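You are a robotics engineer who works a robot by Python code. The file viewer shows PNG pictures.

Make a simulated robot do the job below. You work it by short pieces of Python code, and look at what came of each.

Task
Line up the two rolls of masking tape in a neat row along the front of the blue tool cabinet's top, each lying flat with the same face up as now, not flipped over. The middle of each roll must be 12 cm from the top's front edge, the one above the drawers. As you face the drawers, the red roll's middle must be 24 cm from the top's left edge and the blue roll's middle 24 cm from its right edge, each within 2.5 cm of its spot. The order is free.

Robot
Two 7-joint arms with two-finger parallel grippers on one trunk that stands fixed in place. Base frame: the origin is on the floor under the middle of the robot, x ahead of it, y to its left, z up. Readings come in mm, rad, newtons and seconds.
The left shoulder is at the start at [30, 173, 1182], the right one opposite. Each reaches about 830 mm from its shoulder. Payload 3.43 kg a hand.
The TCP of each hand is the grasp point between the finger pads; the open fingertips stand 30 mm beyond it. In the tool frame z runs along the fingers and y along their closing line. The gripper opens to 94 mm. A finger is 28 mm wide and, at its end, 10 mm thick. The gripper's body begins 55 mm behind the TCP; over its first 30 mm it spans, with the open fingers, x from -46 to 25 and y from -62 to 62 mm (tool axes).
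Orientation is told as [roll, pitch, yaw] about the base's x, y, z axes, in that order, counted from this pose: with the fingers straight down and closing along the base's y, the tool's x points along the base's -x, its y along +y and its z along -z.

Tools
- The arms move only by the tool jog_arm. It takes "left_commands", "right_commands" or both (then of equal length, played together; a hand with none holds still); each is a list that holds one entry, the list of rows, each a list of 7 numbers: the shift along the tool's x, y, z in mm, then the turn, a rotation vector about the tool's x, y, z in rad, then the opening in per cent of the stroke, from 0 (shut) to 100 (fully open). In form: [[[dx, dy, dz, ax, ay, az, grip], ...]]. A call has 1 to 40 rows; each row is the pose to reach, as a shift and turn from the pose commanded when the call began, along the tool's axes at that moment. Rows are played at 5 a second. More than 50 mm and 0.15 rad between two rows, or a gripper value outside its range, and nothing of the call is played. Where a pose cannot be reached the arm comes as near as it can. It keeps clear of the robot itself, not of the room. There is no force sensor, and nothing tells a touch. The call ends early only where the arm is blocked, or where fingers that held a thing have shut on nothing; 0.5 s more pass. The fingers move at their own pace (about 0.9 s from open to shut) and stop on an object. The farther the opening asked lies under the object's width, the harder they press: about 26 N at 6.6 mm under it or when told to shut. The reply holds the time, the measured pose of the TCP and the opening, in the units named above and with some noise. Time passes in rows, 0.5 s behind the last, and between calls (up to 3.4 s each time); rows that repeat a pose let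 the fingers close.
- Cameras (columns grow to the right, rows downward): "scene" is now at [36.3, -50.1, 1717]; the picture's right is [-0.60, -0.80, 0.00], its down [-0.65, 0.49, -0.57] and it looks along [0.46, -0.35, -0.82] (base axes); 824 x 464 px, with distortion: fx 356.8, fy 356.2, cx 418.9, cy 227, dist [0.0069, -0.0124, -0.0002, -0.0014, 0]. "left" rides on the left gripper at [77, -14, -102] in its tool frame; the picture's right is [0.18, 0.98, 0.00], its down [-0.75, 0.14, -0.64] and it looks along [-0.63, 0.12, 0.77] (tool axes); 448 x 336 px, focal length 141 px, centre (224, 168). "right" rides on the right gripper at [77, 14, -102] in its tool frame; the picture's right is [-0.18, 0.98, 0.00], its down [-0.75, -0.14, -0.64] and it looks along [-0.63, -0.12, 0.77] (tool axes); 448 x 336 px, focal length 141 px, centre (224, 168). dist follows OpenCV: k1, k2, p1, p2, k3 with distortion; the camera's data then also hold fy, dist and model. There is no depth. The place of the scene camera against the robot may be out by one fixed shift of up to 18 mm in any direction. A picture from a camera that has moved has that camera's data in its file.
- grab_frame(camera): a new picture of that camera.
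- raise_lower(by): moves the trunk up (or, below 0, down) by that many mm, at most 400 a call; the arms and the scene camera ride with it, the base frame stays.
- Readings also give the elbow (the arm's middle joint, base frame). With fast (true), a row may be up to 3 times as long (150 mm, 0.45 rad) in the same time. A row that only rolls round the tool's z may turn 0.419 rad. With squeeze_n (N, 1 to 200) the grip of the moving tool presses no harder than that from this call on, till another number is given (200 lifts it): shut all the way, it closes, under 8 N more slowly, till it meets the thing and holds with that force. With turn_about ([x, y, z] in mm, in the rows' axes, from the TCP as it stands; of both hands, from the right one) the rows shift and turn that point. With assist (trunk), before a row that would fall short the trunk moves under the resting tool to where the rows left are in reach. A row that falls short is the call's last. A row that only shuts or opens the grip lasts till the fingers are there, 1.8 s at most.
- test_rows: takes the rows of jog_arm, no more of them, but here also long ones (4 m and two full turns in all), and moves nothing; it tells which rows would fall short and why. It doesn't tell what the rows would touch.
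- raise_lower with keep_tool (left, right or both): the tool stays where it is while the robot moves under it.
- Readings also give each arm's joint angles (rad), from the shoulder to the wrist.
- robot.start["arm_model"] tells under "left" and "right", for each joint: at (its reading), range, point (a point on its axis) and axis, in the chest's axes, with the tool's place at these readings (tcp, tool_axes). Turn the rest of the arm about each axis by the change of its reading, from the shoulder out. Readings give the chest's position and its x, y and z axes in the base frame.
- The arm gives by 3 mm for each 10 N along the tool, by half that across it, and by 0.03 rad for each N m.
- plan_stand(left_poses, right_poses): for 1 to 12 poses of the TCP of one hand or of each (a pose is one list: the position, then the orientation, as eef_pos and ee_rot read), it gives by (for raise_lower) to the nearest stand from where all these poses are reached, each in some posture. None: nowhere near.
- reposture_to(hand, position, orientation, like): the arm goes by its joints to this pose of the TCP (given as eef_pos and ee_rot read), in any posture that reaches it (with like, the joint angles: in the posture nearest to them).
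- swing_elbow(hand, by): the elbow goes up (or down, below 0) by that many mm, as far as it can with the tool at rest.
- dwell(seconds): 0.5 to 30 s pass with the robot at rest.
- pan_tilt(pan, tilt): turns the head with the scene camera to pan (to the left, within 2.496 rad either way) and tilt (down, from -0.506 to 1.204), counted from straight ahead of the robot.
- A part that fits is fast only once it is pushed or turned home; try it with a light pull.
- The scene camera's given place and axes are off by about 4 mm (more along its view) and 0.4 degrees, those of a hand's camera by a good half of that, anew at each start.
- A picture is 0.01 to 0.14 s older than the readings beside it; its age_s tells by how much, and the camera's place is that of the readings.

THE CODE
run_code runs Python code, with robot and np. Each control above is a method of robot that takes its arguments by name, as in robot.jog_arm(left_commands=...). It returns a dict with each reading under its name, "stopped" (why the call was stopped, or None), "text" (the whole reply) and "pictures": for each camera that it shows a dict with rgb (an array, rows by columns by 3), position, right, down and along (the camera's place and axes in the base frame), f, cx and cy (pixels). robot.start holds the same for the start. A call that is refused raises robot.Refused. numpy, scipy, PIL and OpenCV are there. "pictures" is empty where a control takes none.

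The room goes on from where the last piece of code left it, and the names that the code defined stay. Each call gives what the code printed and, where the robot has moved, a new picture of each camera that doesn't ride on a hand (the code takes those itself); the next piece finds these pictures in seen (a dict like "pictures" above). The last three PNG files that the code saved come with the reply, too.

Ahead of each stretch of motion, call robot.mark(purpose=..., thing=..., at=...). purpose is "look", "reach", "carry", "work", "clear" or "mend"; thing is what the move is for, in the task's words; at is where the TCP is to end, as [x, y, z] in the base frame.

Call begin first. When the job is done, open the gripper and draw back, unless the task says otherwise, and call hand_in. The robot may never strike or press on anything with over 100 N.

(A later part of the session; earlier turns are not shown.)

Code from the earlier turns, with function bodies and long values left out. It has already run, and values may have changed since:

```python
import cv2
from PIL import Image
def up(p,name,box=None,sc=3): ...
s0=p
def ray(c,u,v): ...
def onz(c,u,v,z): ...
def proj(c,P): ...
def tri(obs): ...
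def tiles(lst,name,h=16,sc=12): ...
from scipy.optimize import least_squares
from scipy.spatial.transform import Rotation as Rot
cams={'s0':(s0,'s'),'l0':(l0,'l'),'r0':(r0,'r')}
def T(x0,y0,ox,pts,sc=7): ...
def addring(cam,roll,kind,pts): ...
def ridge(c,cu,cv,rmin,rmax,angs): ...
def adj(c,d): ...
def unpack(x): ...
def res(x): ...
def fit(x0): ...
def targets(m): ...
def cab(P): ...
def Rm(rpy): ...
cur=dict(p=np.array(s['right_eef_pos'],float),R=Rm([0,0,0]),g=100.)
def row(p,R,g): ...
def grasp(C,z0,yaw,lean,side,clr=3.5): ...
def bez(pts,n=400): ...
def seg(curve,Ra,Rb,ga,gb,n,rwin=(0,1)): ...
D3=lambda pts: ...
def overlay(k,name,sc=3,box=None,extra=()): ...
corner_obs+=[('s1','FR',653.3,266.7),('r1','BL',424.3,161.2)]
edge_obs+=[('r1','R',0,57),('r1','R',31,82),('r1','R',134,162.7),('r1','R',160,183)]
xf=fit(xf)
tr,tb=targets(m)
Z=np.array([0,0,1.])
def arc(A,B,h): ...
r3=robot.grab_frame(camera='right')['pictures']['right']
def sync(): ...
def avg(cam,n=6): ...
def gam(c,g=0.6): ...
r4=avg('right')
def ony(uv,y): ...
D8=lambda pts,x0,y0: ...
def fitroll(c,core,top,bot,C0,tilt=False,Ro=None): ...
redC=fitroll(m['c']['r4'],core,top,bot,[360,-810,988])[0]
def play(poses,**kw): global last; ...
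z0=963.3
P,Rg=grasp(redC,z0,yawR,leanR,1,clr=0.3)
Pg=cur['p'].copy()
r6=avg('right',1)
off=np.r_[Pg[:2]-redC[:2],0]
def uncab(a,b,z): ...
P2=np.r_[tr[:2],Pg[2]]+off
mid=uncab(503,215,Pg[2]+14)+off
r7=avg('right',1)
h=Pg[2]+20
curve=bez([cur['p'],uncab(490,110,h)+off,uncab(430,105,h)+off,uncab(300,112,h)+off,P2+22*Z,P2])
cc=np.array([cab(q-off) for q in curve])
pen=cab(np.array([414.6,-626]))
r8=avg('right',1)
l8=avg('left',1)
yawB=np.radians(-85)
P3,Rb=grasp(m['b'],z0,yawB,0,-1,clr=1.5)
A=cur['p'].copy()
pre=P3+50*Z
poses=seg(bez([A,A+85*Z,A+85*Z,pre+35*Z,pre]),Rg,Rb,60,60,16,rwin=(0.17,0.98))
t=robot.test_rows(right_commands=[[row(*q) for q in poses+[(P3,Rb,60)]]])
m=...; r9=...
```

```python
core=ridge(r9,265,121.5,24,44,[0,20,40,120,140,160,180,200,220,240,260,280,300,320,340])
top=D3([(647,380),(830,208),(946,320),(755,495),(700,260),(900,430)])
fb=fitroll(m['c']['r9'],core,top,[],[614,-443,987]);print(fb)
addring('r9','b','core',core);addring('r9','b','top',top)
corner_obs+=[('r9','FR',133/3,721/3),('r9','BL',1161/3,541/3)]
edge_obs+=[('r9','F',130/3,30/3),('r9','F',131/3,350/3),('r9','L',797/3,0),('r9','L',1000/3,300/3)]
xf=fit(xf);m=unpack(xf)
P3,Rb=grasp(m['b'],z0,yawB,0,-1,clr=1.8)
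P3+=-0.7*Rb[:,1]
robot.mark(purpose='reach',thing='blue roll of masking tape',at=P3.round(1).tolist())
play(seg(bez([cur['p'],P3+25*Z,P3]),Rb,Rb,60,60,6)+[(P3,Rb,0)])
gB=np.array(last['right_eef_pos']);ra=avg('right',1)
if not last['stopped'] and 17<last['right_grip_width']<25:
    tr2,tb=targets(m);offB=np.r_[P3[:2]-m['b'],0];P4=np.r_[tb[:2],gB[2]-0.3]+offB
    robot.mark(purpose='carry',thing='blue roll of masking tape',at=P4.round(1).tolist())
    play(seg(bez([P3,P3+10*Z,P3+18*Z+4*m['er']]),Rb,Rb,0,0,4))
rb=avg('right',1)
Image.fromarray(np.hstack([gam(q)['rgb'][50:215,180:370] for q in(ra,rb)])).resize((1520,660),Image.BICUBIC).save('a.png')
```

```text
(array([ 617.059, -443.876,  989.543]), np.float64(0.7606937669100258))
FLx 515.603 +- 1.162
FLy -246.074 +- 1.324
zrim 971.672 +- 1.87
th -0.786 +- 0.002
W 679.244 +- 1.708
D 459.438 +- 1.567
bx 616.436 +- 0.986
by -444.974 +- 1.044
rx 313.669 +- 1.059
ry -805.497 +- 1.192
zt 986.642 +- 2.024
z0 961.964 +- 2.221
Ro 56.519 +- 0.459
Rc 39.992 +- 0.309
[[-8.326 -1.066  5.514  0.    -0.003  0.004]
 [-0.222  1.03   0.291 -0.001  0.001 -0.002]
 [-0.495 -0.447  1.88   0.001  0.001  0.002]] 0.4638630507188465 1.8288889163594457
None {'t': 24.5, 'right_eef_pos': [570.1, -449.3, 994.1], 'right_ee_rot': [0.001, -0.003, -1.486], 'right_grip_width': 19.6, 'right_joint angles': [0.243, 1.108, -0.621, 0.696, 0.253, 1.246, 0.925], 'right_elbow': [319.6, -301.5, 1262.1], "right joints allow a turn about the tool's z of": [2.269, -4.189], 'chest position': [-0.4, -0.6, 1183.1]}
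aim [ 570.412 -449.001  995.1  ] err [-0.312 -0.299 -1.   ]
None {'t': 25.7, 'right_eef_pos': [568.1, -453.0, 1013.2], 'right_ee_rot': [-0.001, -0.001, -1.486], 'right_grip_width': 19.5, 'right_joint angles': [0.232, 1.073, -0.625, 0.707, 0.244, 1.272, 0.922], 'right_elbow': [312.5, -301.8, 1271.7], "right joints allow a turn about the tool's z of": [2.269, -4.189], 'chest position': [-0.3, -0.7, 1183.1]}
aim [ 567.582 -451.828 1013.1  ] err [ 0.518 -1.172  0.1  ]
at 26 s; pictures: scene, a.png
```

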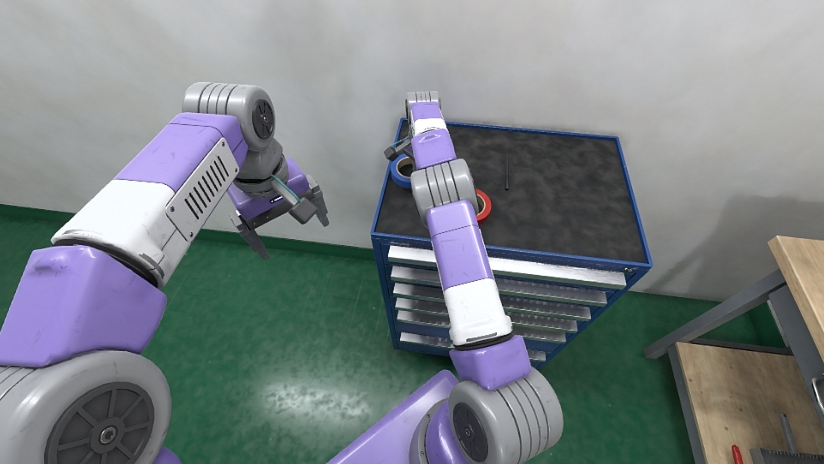

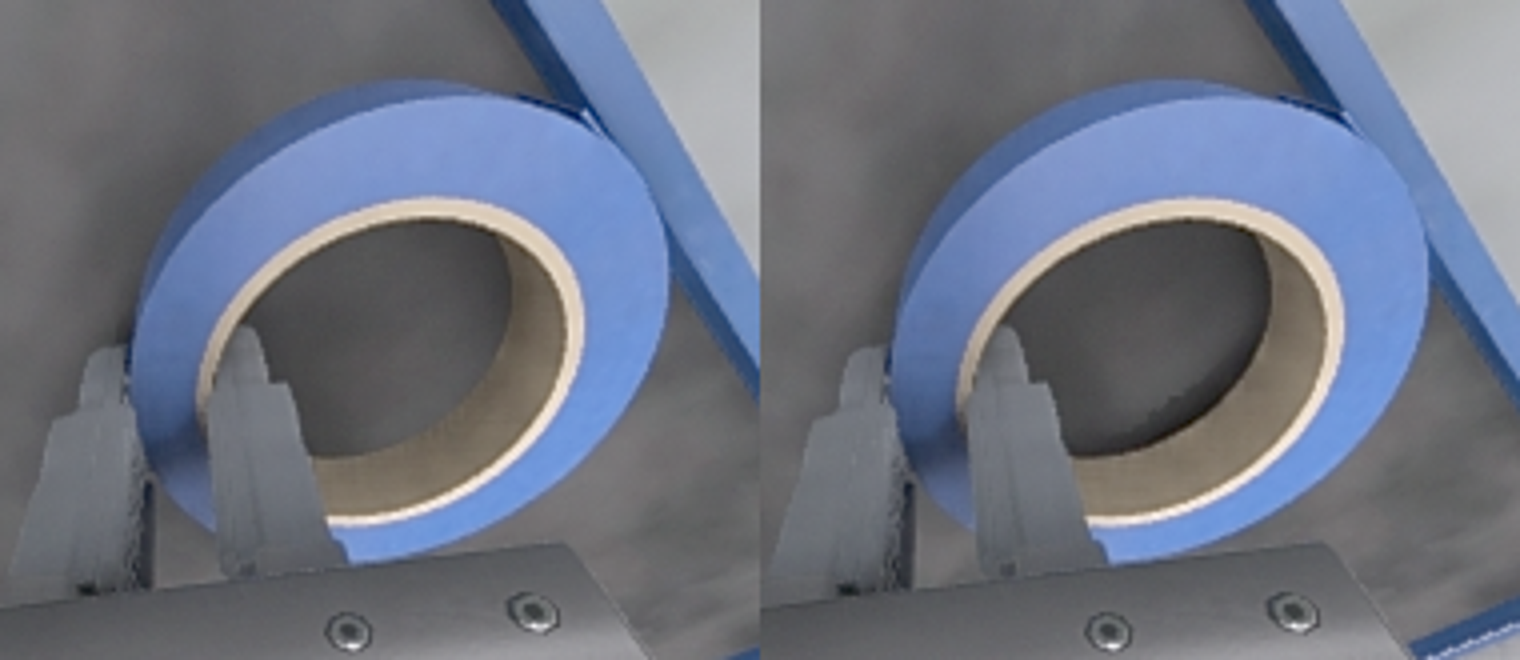

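```python
A=cur['p'].copy();H=P3[2]+54
a=np.r_[A[:2],H];b=np.r_[P4[:2],H]
curve=bez([A,a,a,b,b,P4])
near=(np.linalg.norm((curve-offB)[:,:2]-tr[:2],axis=1)<120)|(np.linalg.norm(curve[:,:2]-tr[:2],axis=1)<90)
print('min clearance over red',(curve[near,2]-P3[2]).min()-24)
poses=seg(curve,Rb,Rb,0,0,21)
t=robot.test_rows(right_commands=[[row(*q) for q in poses]]);print(t['text'])
if 'every row is in reach' in t['text']:
    play(poses)
    rc=avg('right',1);cams['rc']=(rc,'r')
    m=unpack(xf);m['r']=tr[:2];m['b']=tb[:2];overlay('rc','o.png')
```

```text
min clearance over red 22.953565156608647
every row is in reach
None {'t': 30.4, 'right_eef_pos': [244.8, -645.2, 995.1], 'right_ee_rot': [-0.001, -0.001, -1.486], 'right_grip_width': 19.5, 'right_joint angles': [0.703, 0.623, -0.648, 1.408, 0.298, 0.892, 0.141], 'right_elbow': [176.5, -398.8, 1359.1], "right joints allow a turn about the tool's z of": [3.316, -3.665], 'chest position': [-0.4, -0.7, 1182.8]}
aim [ 243.62 -645.42  993.8 ] err [1.18 0.22 1.3 ]
at 30 s; pictures: scene, o.png
```

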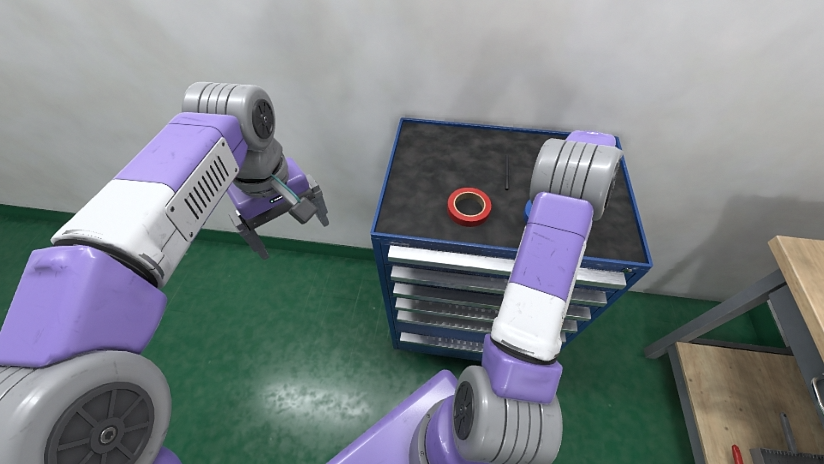

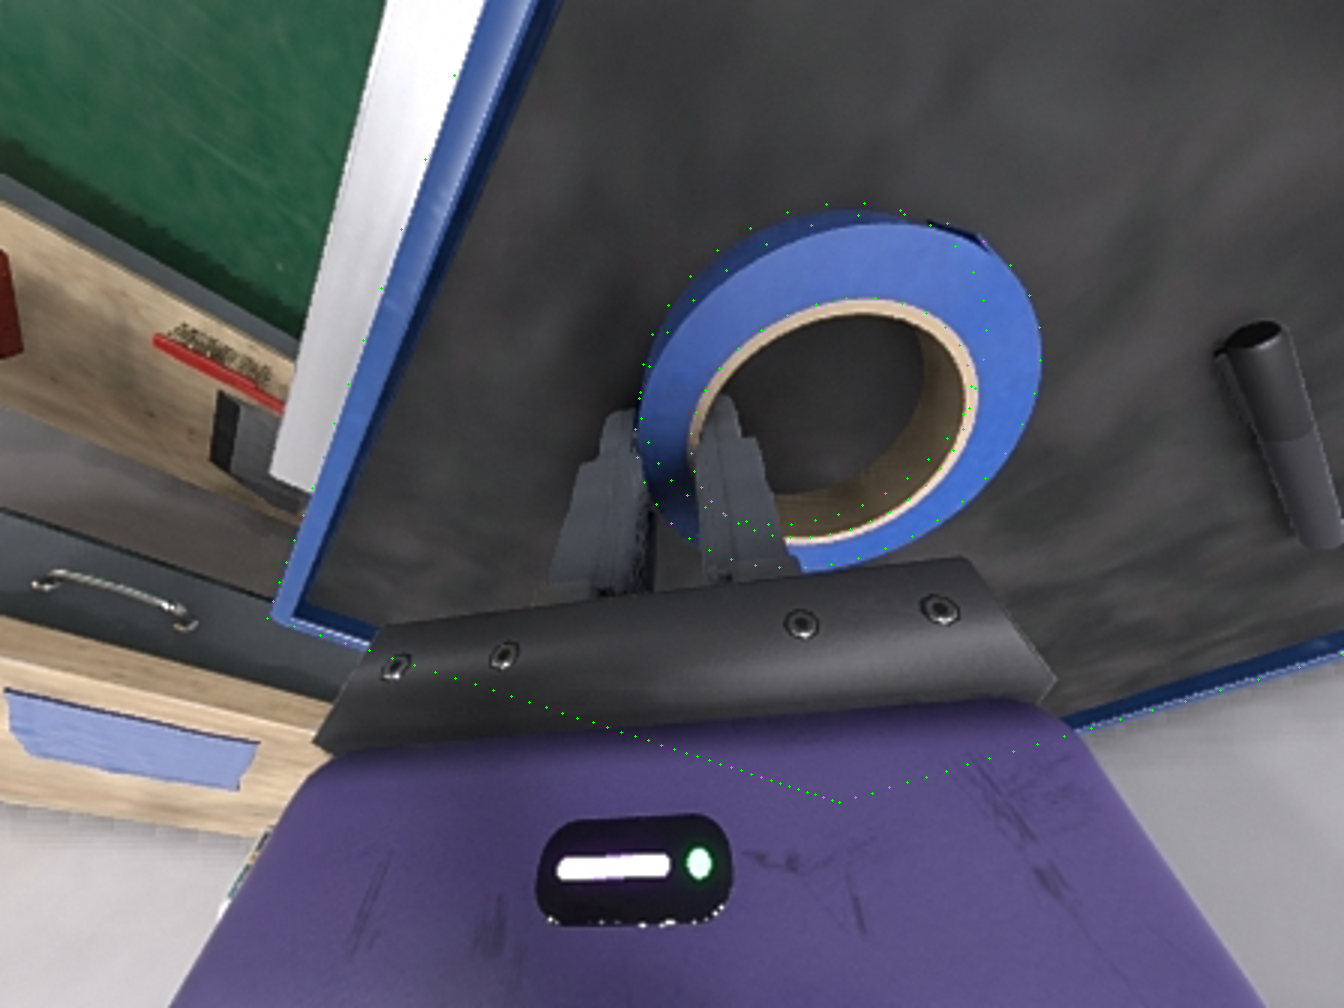

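```python
A=cur['p'].copy();E=np.array([140.,-590,1160])
poses=seg(bez([A,A+110*Z,A+130*Z,E]),Rb,Rb,60,100,11,rwin=(0.35,0.9))
t=robot.test_rows(right_commands=[[row(*q) for q in poses]]);print(t['text'])
if 'every row is in reach' in t['text']:
    robot.mark(purpose='clear',thing='blue roll of masking tape',at=E.tolist())
    play([(A,Rb,60)]+poses)
for k,c,tag in(('se','scene','s'),('re','right','r'),('le','left','l')):cams[k]=(avg(c,4),tag)
m=unpack(xf);m['r'],m['b']=[q[:2] for q in targets(m)]
overlay('se','o.png',sc=4,box=(350,100,690,310));overlay('re','o2.png');up(gam(cams['le'][0]),'o3.png',(0,0,180,140),5)
```

```text
every row is in reach
None {'t': 33.7, 'right_eef_pos': [141.2, -589.8, 1161.1], 'right_ee_rot': [0.001, -0.001, -1.486], 'right_grip_width': 93.9, 'right_joint angles': [0.483, 0.051, -0.794, 1.669, -0.075, 1.103, 0.237], 'right_elbow': [54.4, -323.6, 1468.7], "right joints allow a turn about the tool's z of": [2.793, -3.142], 'chest position': [-0.5, -0.6, 1182.8]}
aim [ 140. -590. 1160.] err [1.2 0.2 1.1]
at 34 s; pictures: scene, o.png, o2.png, o3.png
```

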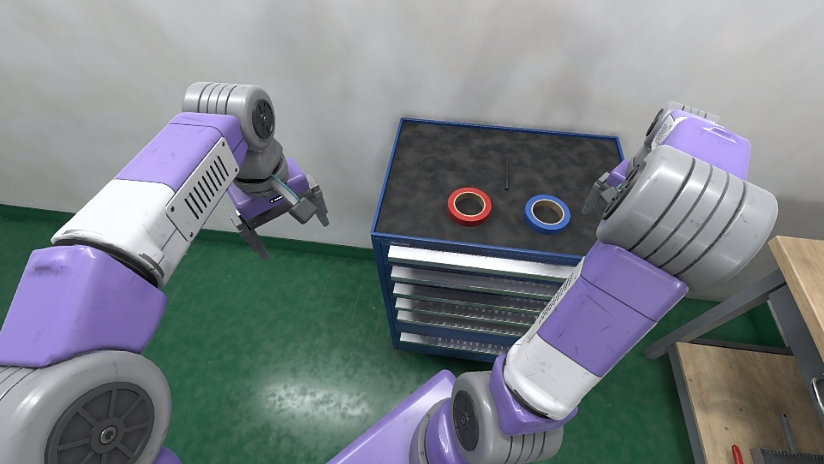

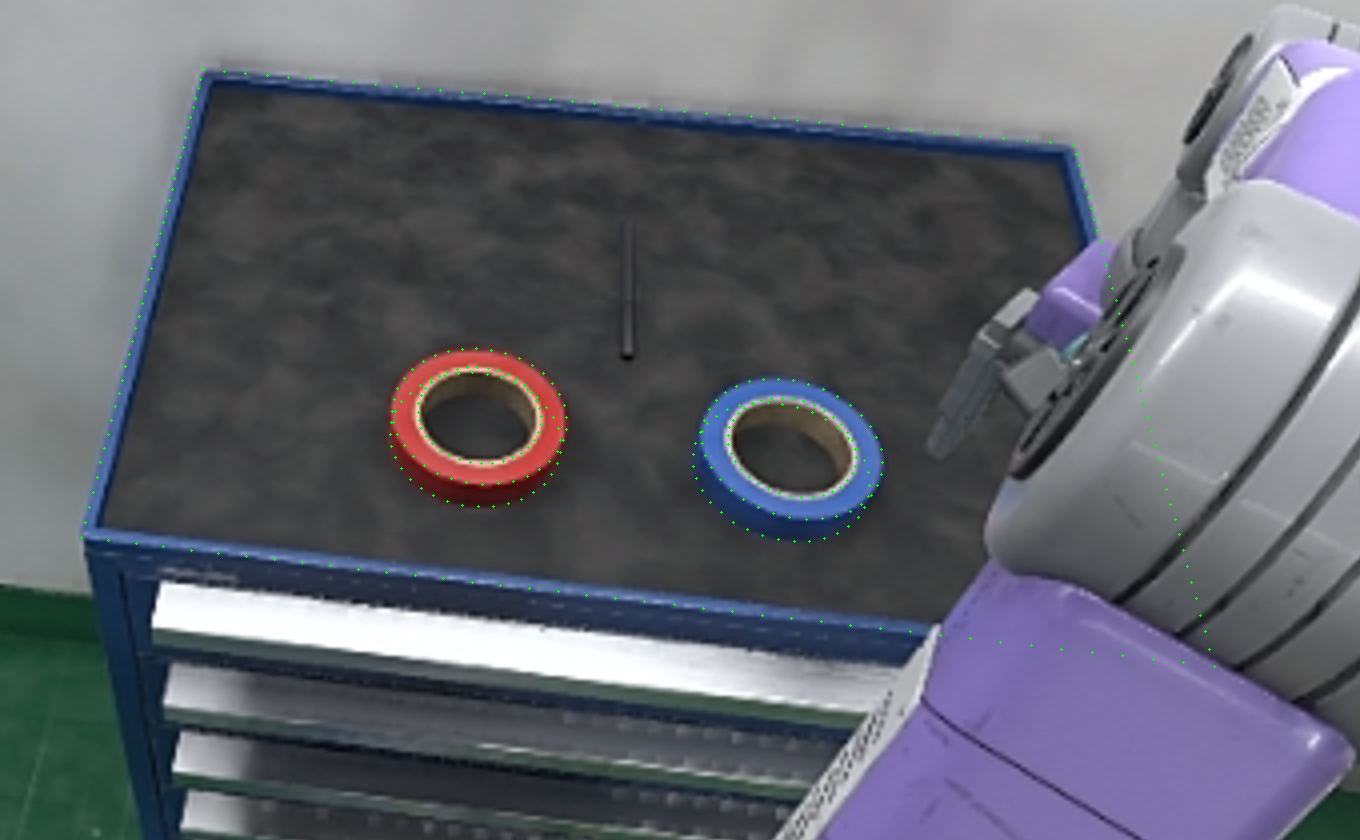

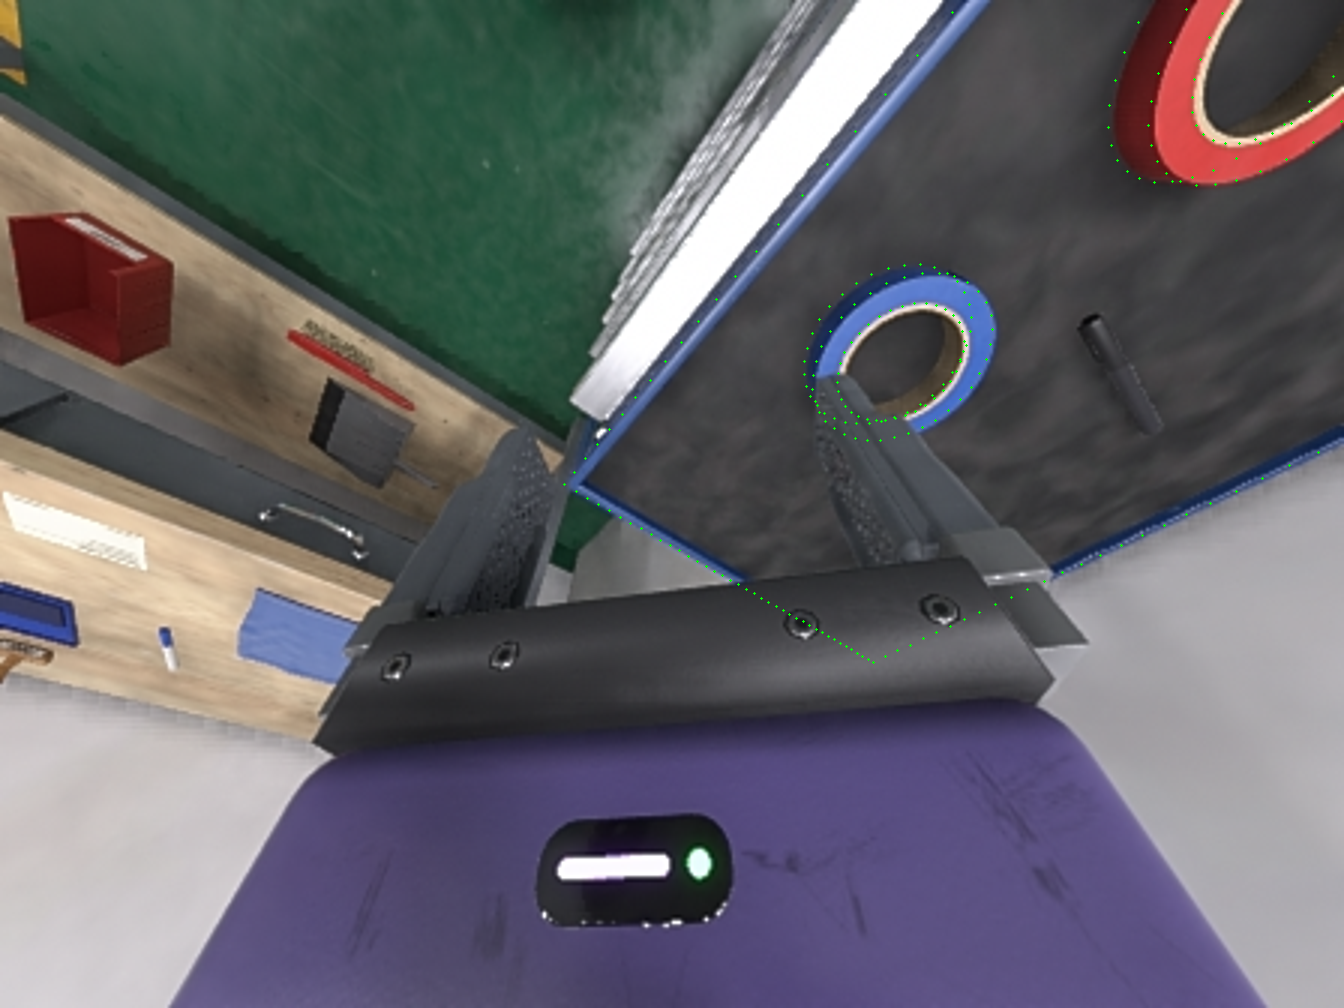

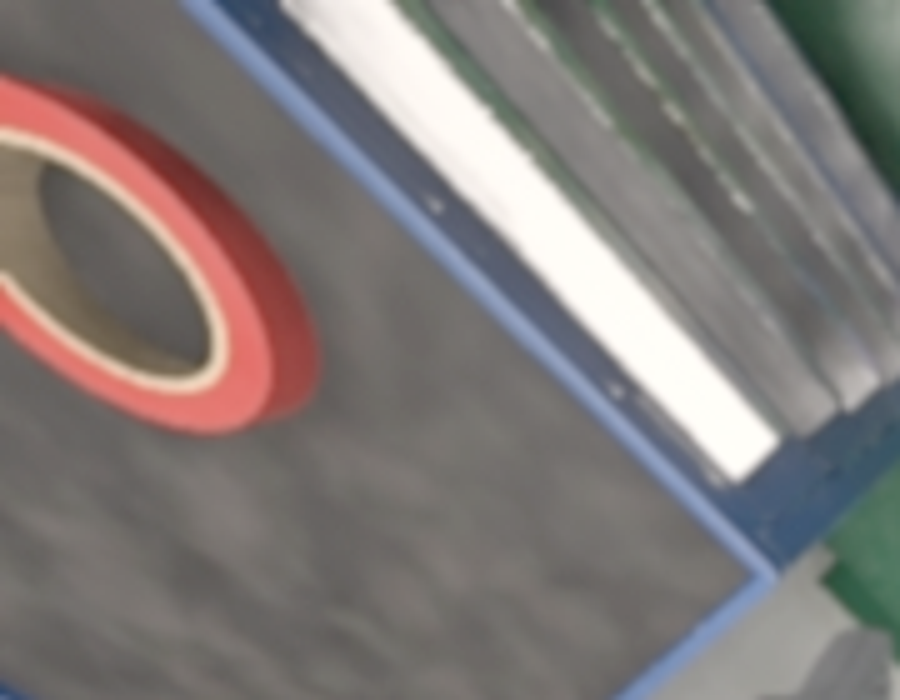

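```python
se=m['c']['se']
for nm,uv in(('red',(469.5,204)),('blue',(547.7,211.5))):
    pts=np.array([onz(se,u,v,m['zt'])[:2] for u,v in ridge(se,*uv,8,20,range(0,360,20))])
    f=least_squares(lambda x:np.linalg.norm(pts-x[:2],axis=1)-x[2],np.r_[pts.mean(0),40]).x
    c_=cab(f);print(nm,f,'left',c_[0],'right',m['W']-c_[0],'front',c_[1])
    if nm=='red':redE=f[:2]
q=onz(m['c']['r2'],105+403/8,85+70/8,963)[:2]-[314.5,-804];print('seam',np.degrees(np.arctan2(q[1],q[0])),np.linalg.norm(q))
def ortho(c,C,z,sc=2.6,h=85):
    g=np.arange(-h,h,1/sc);X,Y=np.meshgrid(g,-g)
    uv=proj(c,np.c_[X.ravel()+C[0],Y.ravel()+C[1],z+0*X.ravel()]).reshape(*X.shape,2).astype(np.float32)-.5
    return cv2.remap(gam(c,0.7)['rgb'],uv[...,0],uv[...,1],cv2.INTER_CUBIC)
ims=[ortho(m['c'][k],C,987) for k,C in(('s0',(314,-805)),('r1',(314,-805)),('r2',(314,-805)),('r4',redC),('r5',redC),('r9',redE),('se',redE),('re',redE),('le',redE))]
Image.fromarray(np.vstack([np.hstack(ims[i:i+3]) for i in(0,3,6)])).save('a.png')
```

```text
red [ 430.501 -499.302   39.49 ] left 239.1698212301515 right 440.07381701617913 front 119.01638852305399
blue [ 289.909 -641.071   39.654] left 438.8288594561022 right 240.41477879022847 front 119.9588816416439
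seam 136.16641233969293 58.56921945516047
at 34 s; pictures: a.png
```

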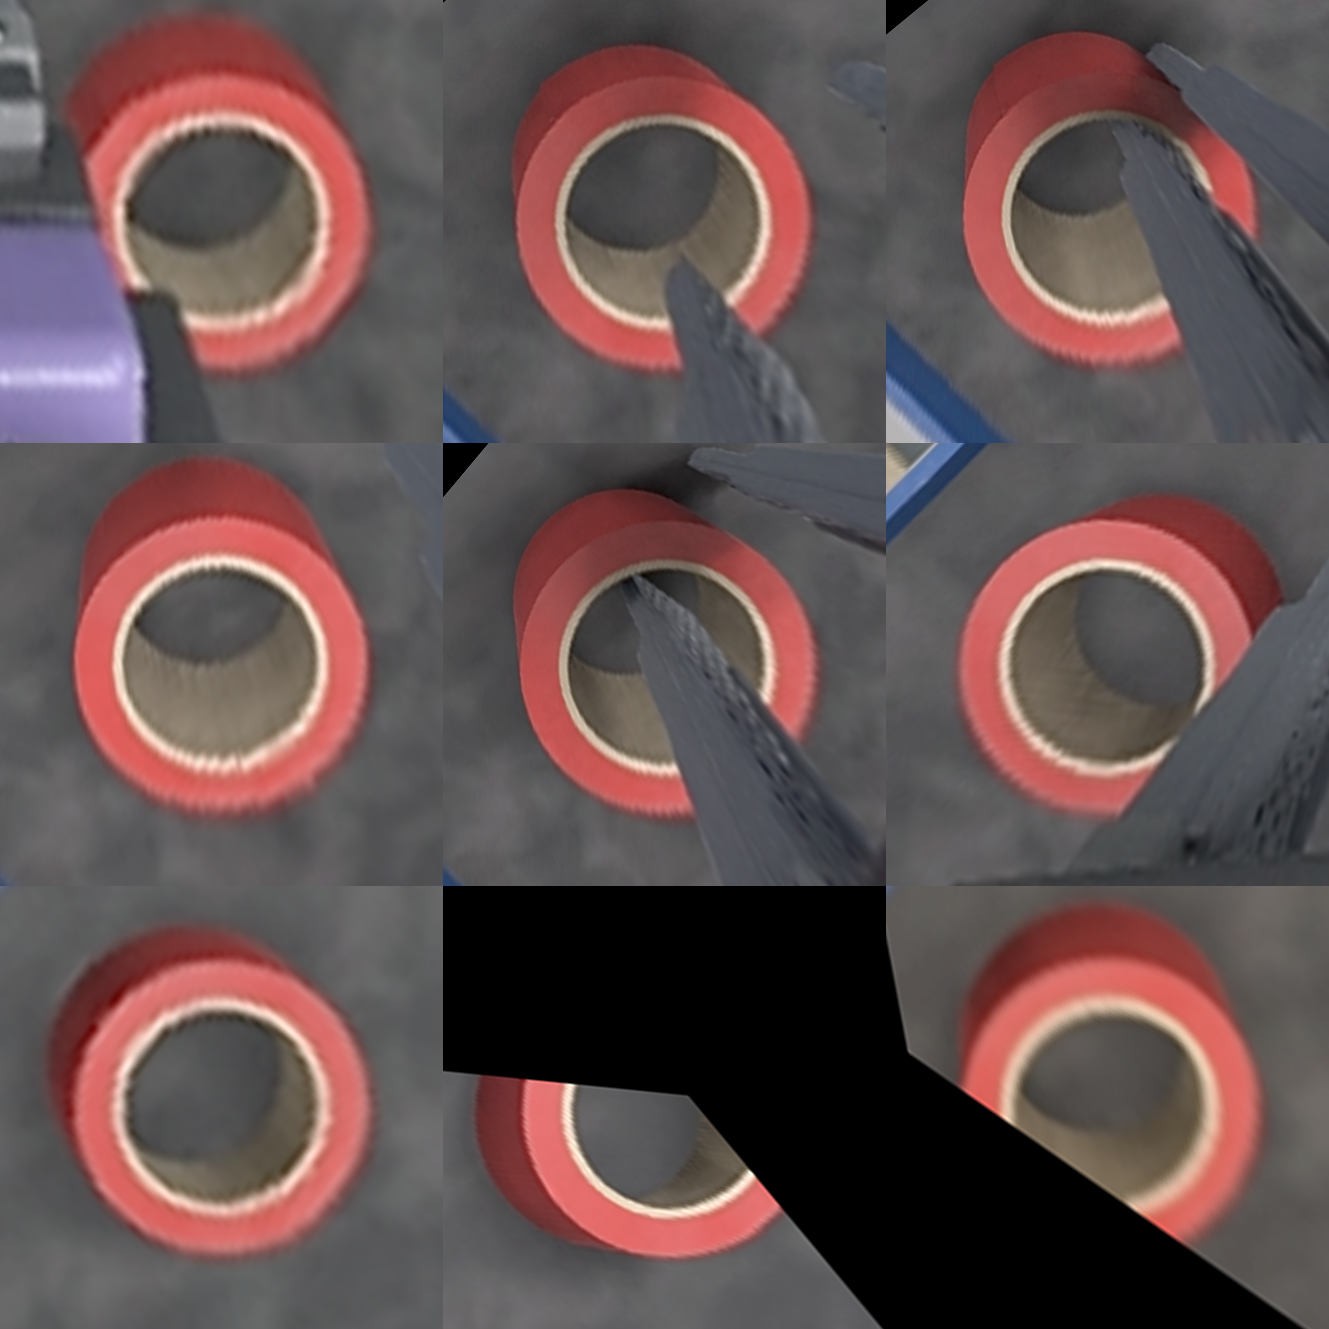

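```python
cams['se']=(avg('scene',16),'s');cams['r6']=(r6,'r');m=unpack(xf)
def polar(c,C,z=987,sa=4,sr=8):
    an=np.radians(np.arange(-180,180,1/sa));rr=np.arange(66,48,-1/sr);Aa,Rr=np.meshgrid(an,rr)
    uv=proj(c,np.c_[(Rr*np.cos(Aa)).ravel()+C[0],(Rr*np.sin(Aa)).ravel()+C[1],z+0*Aa.ravel()]).reshape(*Aa.shape,2).astype(np.float32)-.5
    return cv2.remap(gam(c,0.8)['rgb'],uv[...,0],uv[...,1],cv2.INTER_CUBIC)
ims=[]
for k,C in(('s0',(314,-805)),('r1',(314,-805)),('r2',(314,-805)),('r3',redC),('r4',redC),('r5',redC),('r6',redC),('r9',redE),('se',redE),('re',redE)):
    im=polar(m['c'][k],C);cv2.putText(im,k,(2,16),0,0.6,(255,255,0),2)
    for a in range(-150,180,30):cv2.putText(im,str(a),((a+180)*4-10,140),0,0.4,(255,255,255),1)
    ims.append(im)
Image.fromarray(np.vstack(ims)).save('a.png')
tiles([(gam(cams['se'][0],.8),469,206),(gam(s0,.8),578,180),(gam(r4,.8),140,152),(gam(cams['se'][0],.8),547,213)],'t.png',h=26,sc=9)
```

```text
at 34 s; pictures: a.png, t.png
```

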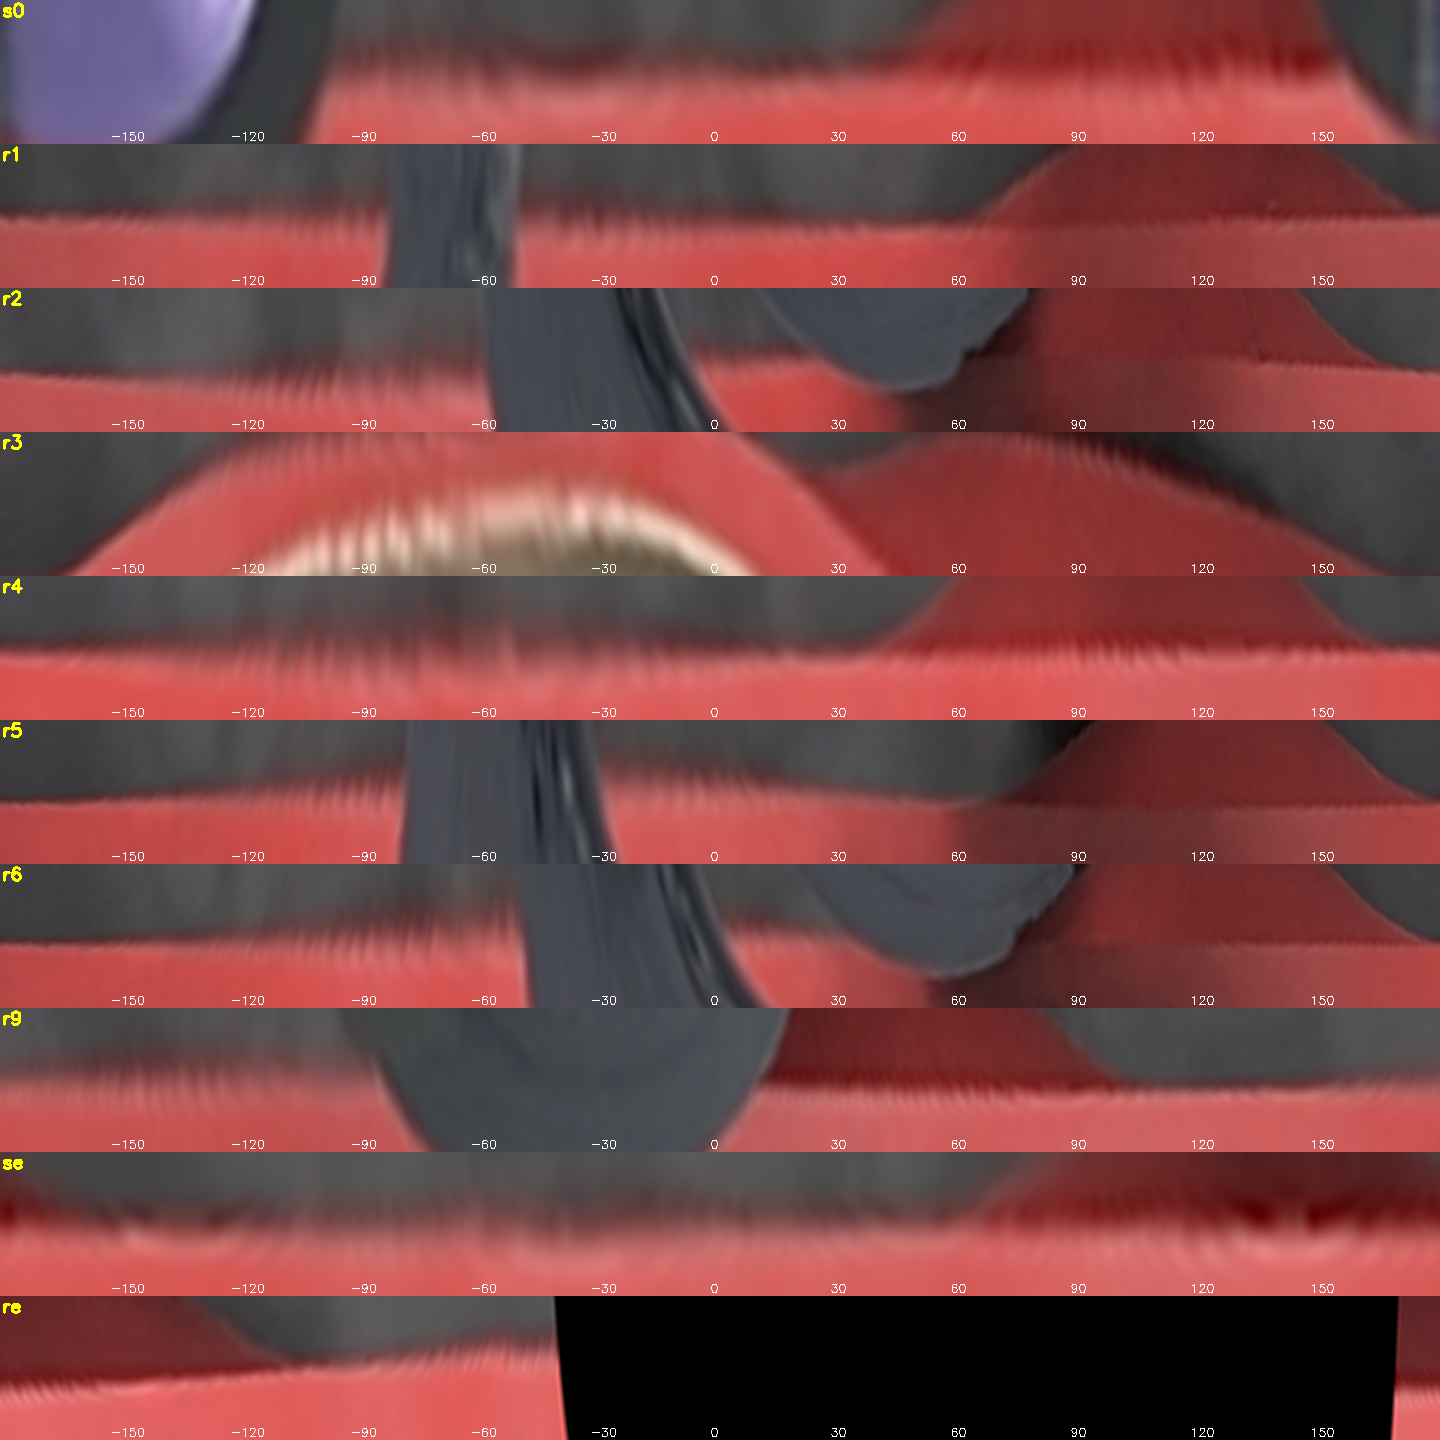

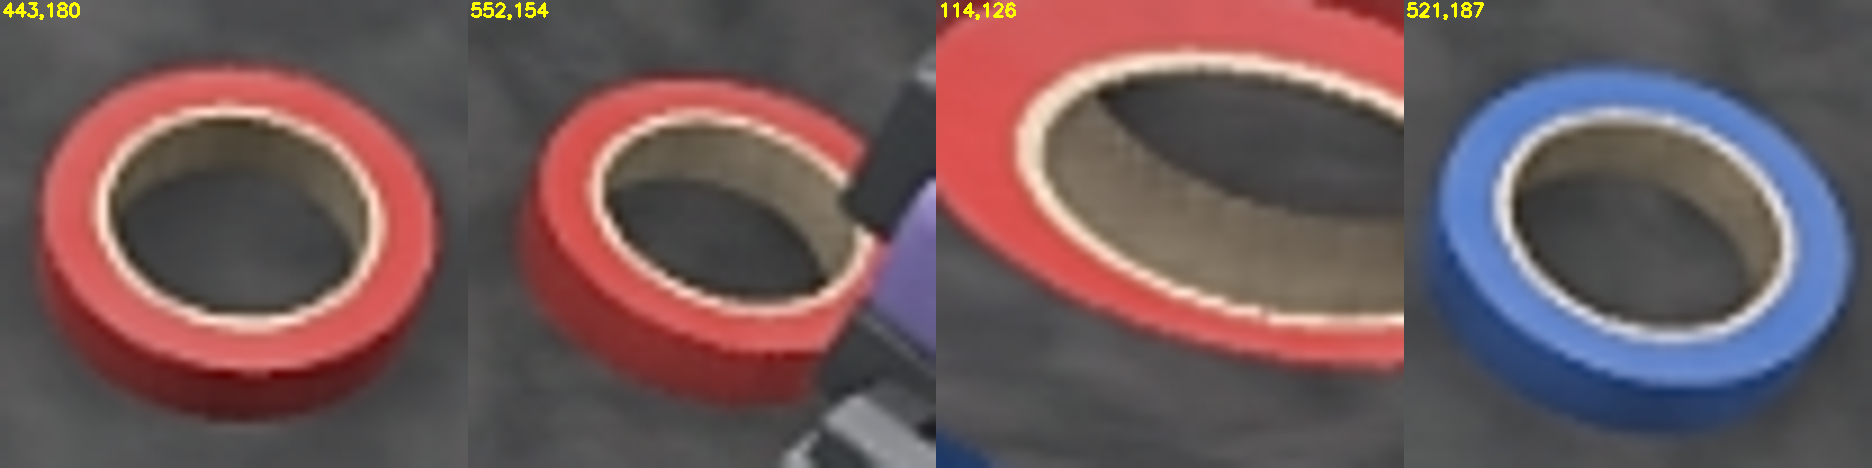

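```python
cams['re']=(avg('right',16),'r');m=unpack(xf)
an=np.radians([-70,-55,-40]);print(proj(m['c']['re'],np.c_[redE[0]+57*np.cos(an),redE[1]+57*np.sin(an),987+0*an]))
up(gam(cams['re'][0],.8),'a.png',(368,0,448,72),14)
Image.fromarray(np.vstack([gam(q)['rgb'][112:178,108:208] for q in(r3,r4)])).resize((1000,1320),Image.BICUBIC).save('b.png')
```

```text
[[420.887  56.579]
 [434.018  49.661]
 [448.127  39.681]]
at 34 s; pictures: a.png, b.png
```

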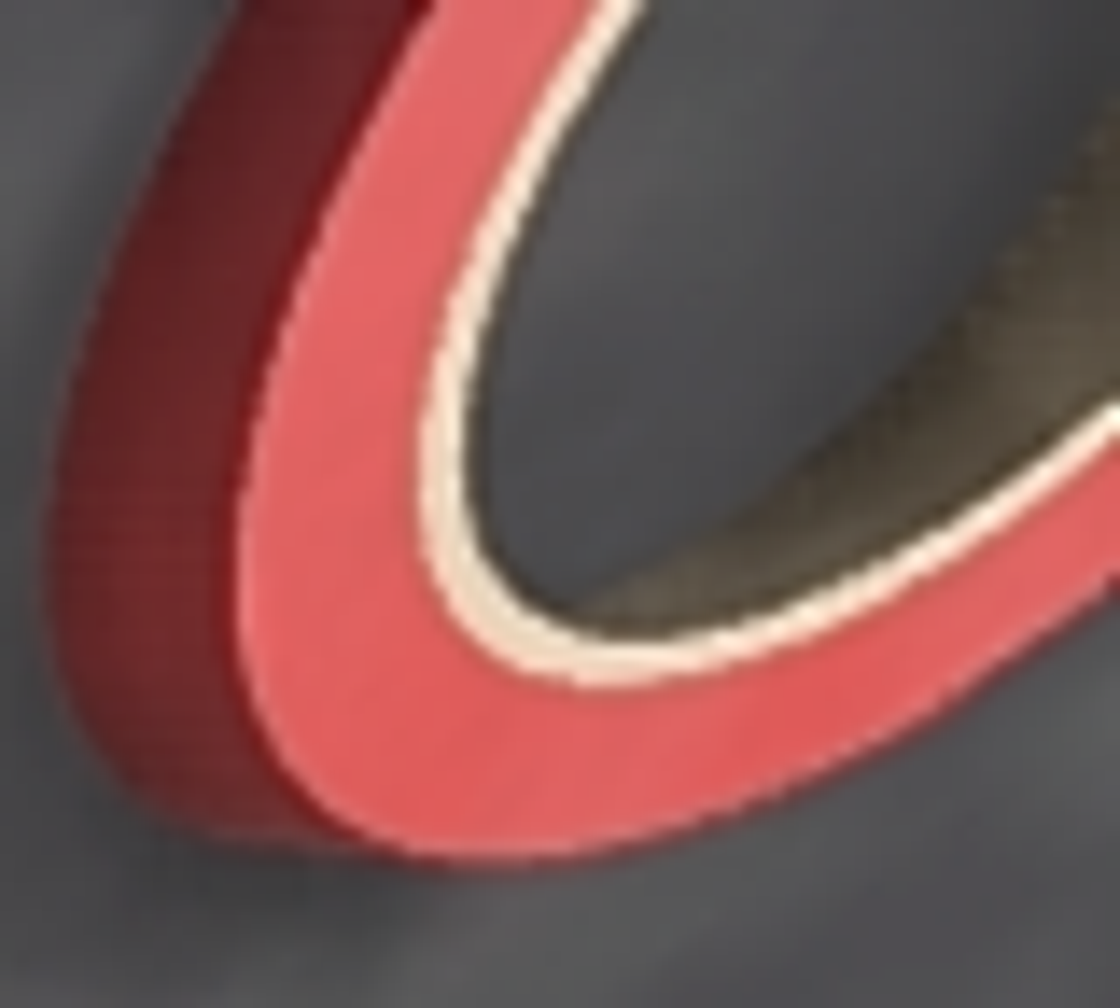

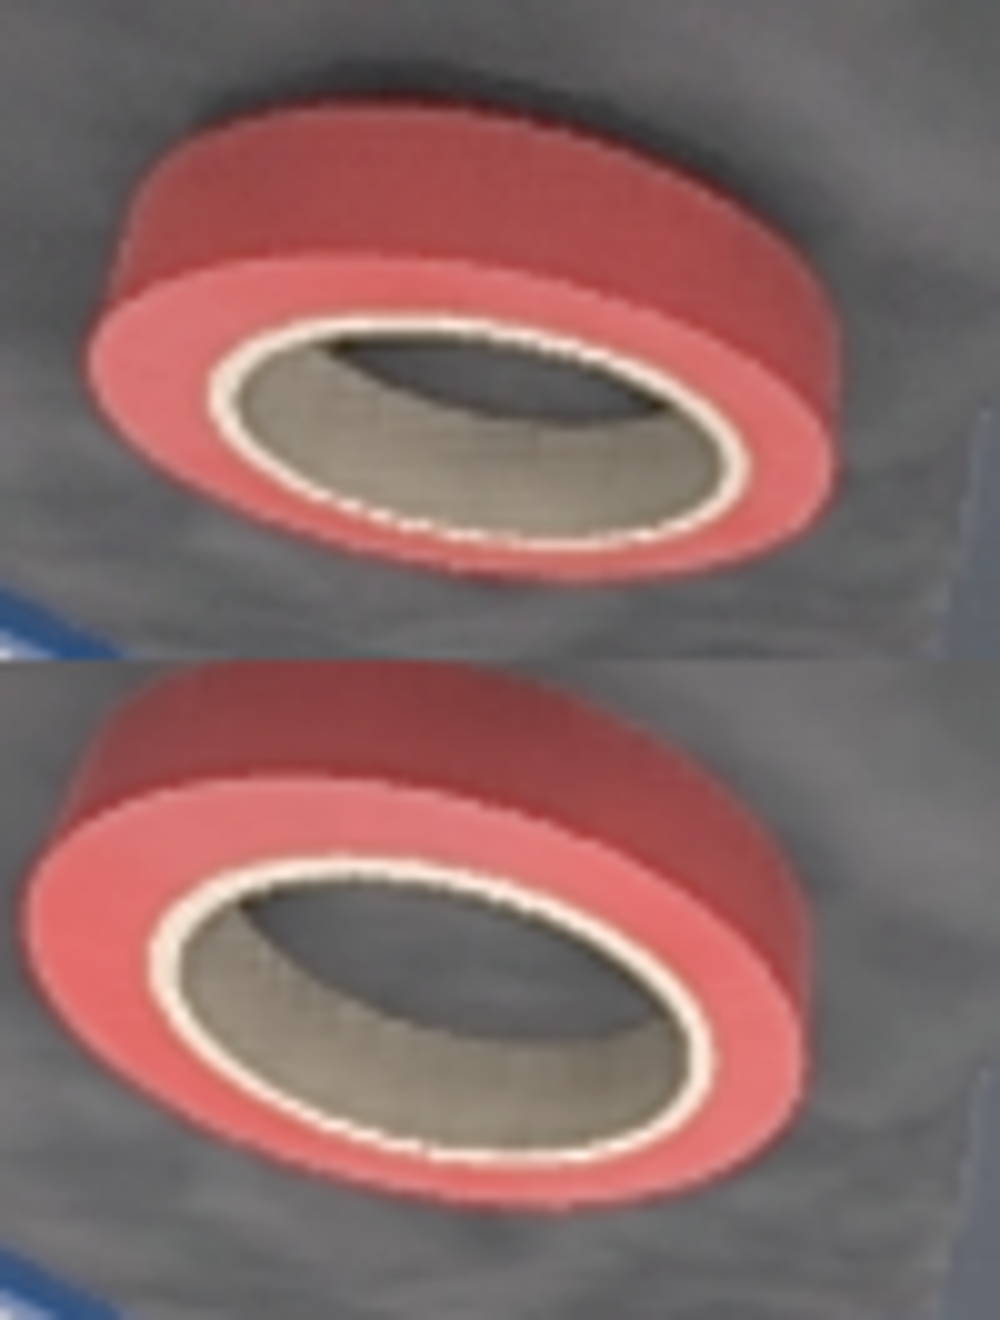

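```python
yawF=np.radians(-165)
P5,Rf=grasp(redE,z0,yawF,0,1,clr=1.0)
pre=P5+45*Z;A=cur['p'].copy()
poses=seg(bez([A,pre+70*Z,pre]),Rb,Rf,100,60,16)
t=robot.test_rows(right_commands=[[row(*q) for q in poses+[(P5,Rf,60),(P5+200*Z,Rf,60)]]]);print(t['text'])
if 'every row is in reach' in t['text']:
    robot.mark(purpose='look',thing='red roll of masking tape',at=pre.round(1).tolist())
    play(poses)
    rf=avg('right',6);cams['rf']=(rf,'r');m=unpack(xf)
    up(gam(rf,.7),'a.png',sc=3)
    Image.fromarray(np.hstack([ortho(m['c']['r2'],(314,-805),987,4),ortho(m['c']['rf'],redE,987,4)])).save('b.png')
```

```text
every row is in reach
None {'t': 37.4, 'right_eef_pos': [440.7, -544.6, 1041.0], 'right_ee_rot': [-0.001, 0.0, -2.882], 'right_grip_width': 57.9, 'right_joint angles': [0.257, 0.791, -0.801, 1.164, 0.335, 1.108, 1.957], 'right_elbow': [260.3, -328.5, 1349.7], "right joints allow a turn about the tool's z of": [1.222, -5.585], 'chest position': [-0.5, -0.5, 1182.7]}
aim [ 442.278 -543.252 1039.3  ] err [-1.578 -1.348  1.7  ]
at 37 s; pictures: scene, a.png, b.png
```

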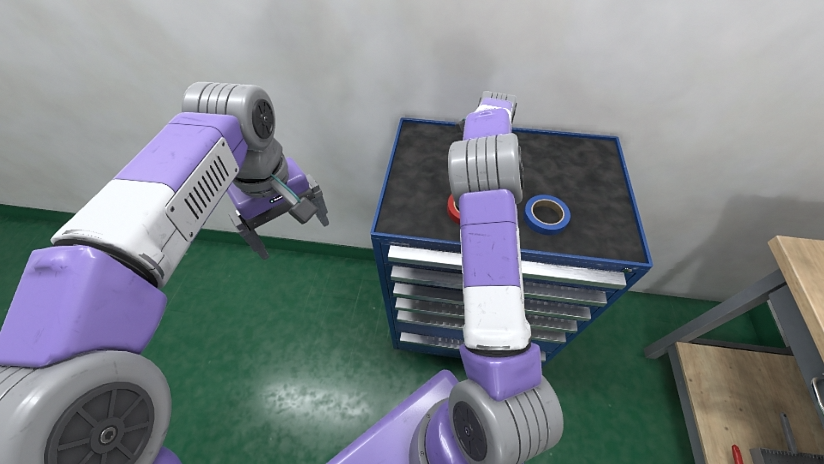

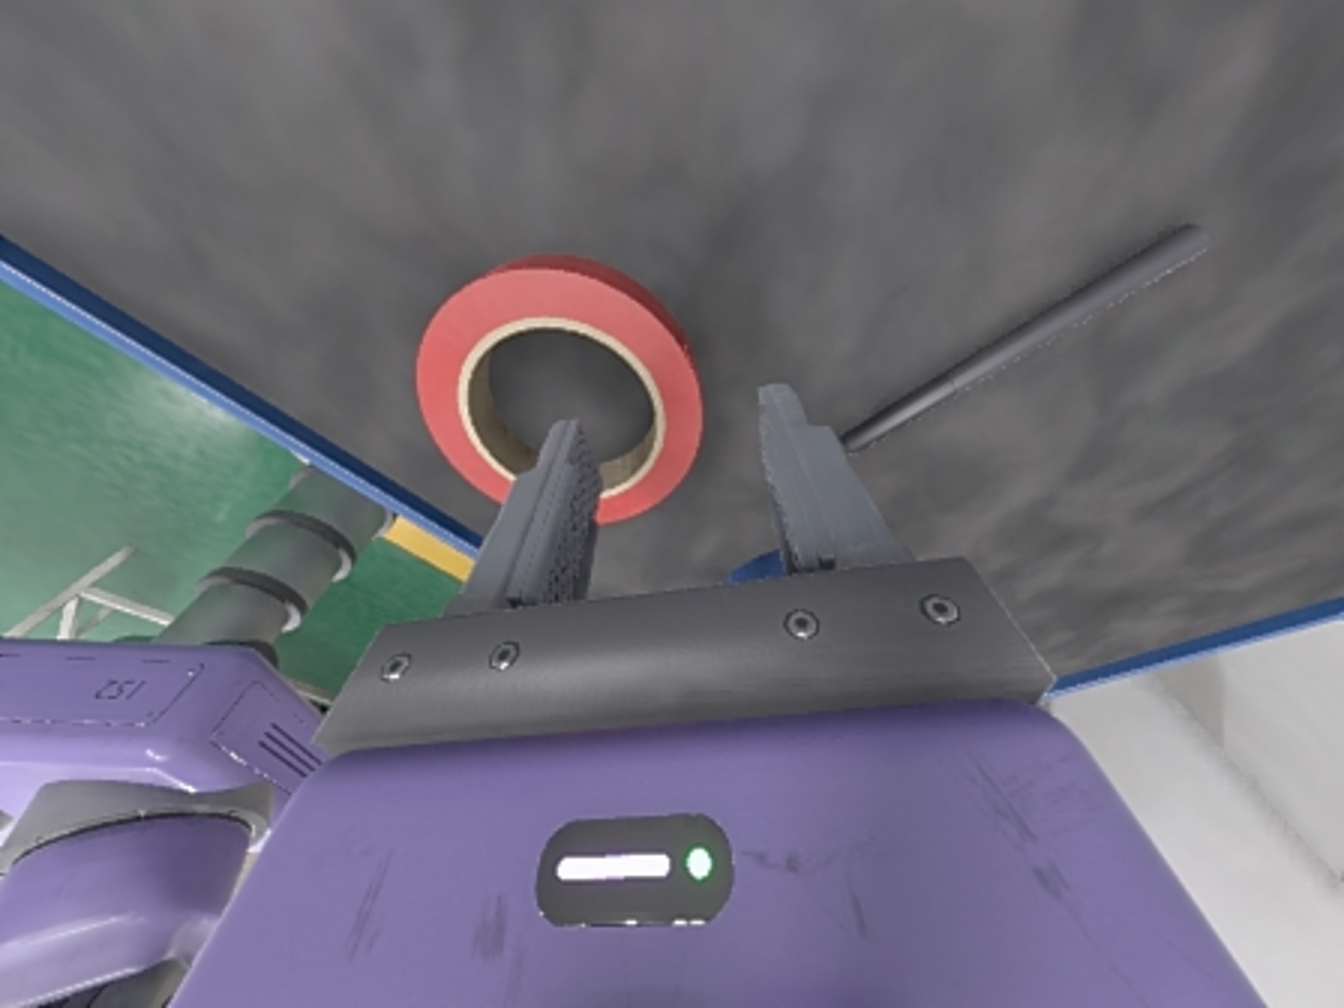

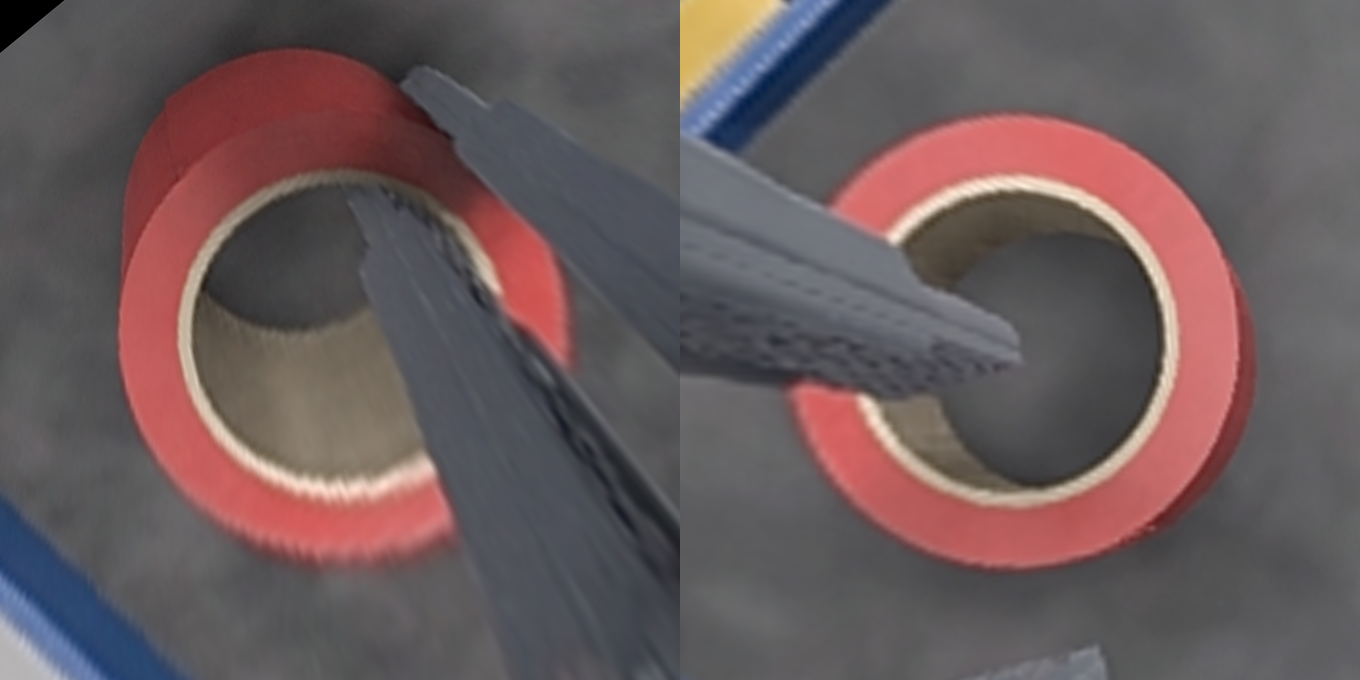

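```python
rf=avg('right',24);cams['rf']=(rf,'r');m=unpack(xf)
up(gam(rf,.8),'a.png',(180,78,250,140),16)
def chroma(c):
    q=dict(c);a=c['rgb'].astype(float);d=np.clip((a[...,0]-a[...,1])*3,0,255).astype(np.uint8);q['rgb']=np.dstack([d]*3);return q
ims=[]
for k,C,z in(('r1',(314,-805),963),('r2',(314.5,-804),963),('r2',(314.5,-804),987),('rf',redE,963),('rf',redE,987),('rc',tb,987)):
    im=polar(m['c'][k],C,z);cv2.putText(im,k,(2,16),0,0.6,(255,255,0),2)
    for a in range(-150,180,30):cv2.putText(im,str(a),((a+180)*4-10,140),0,0.4,(255,255,255),1)
    ims.append(im)
Image.fromarray(np.vstack(ims)).save('b.png')
```

```text
at 37 s; pictures: a.png, b.png
```

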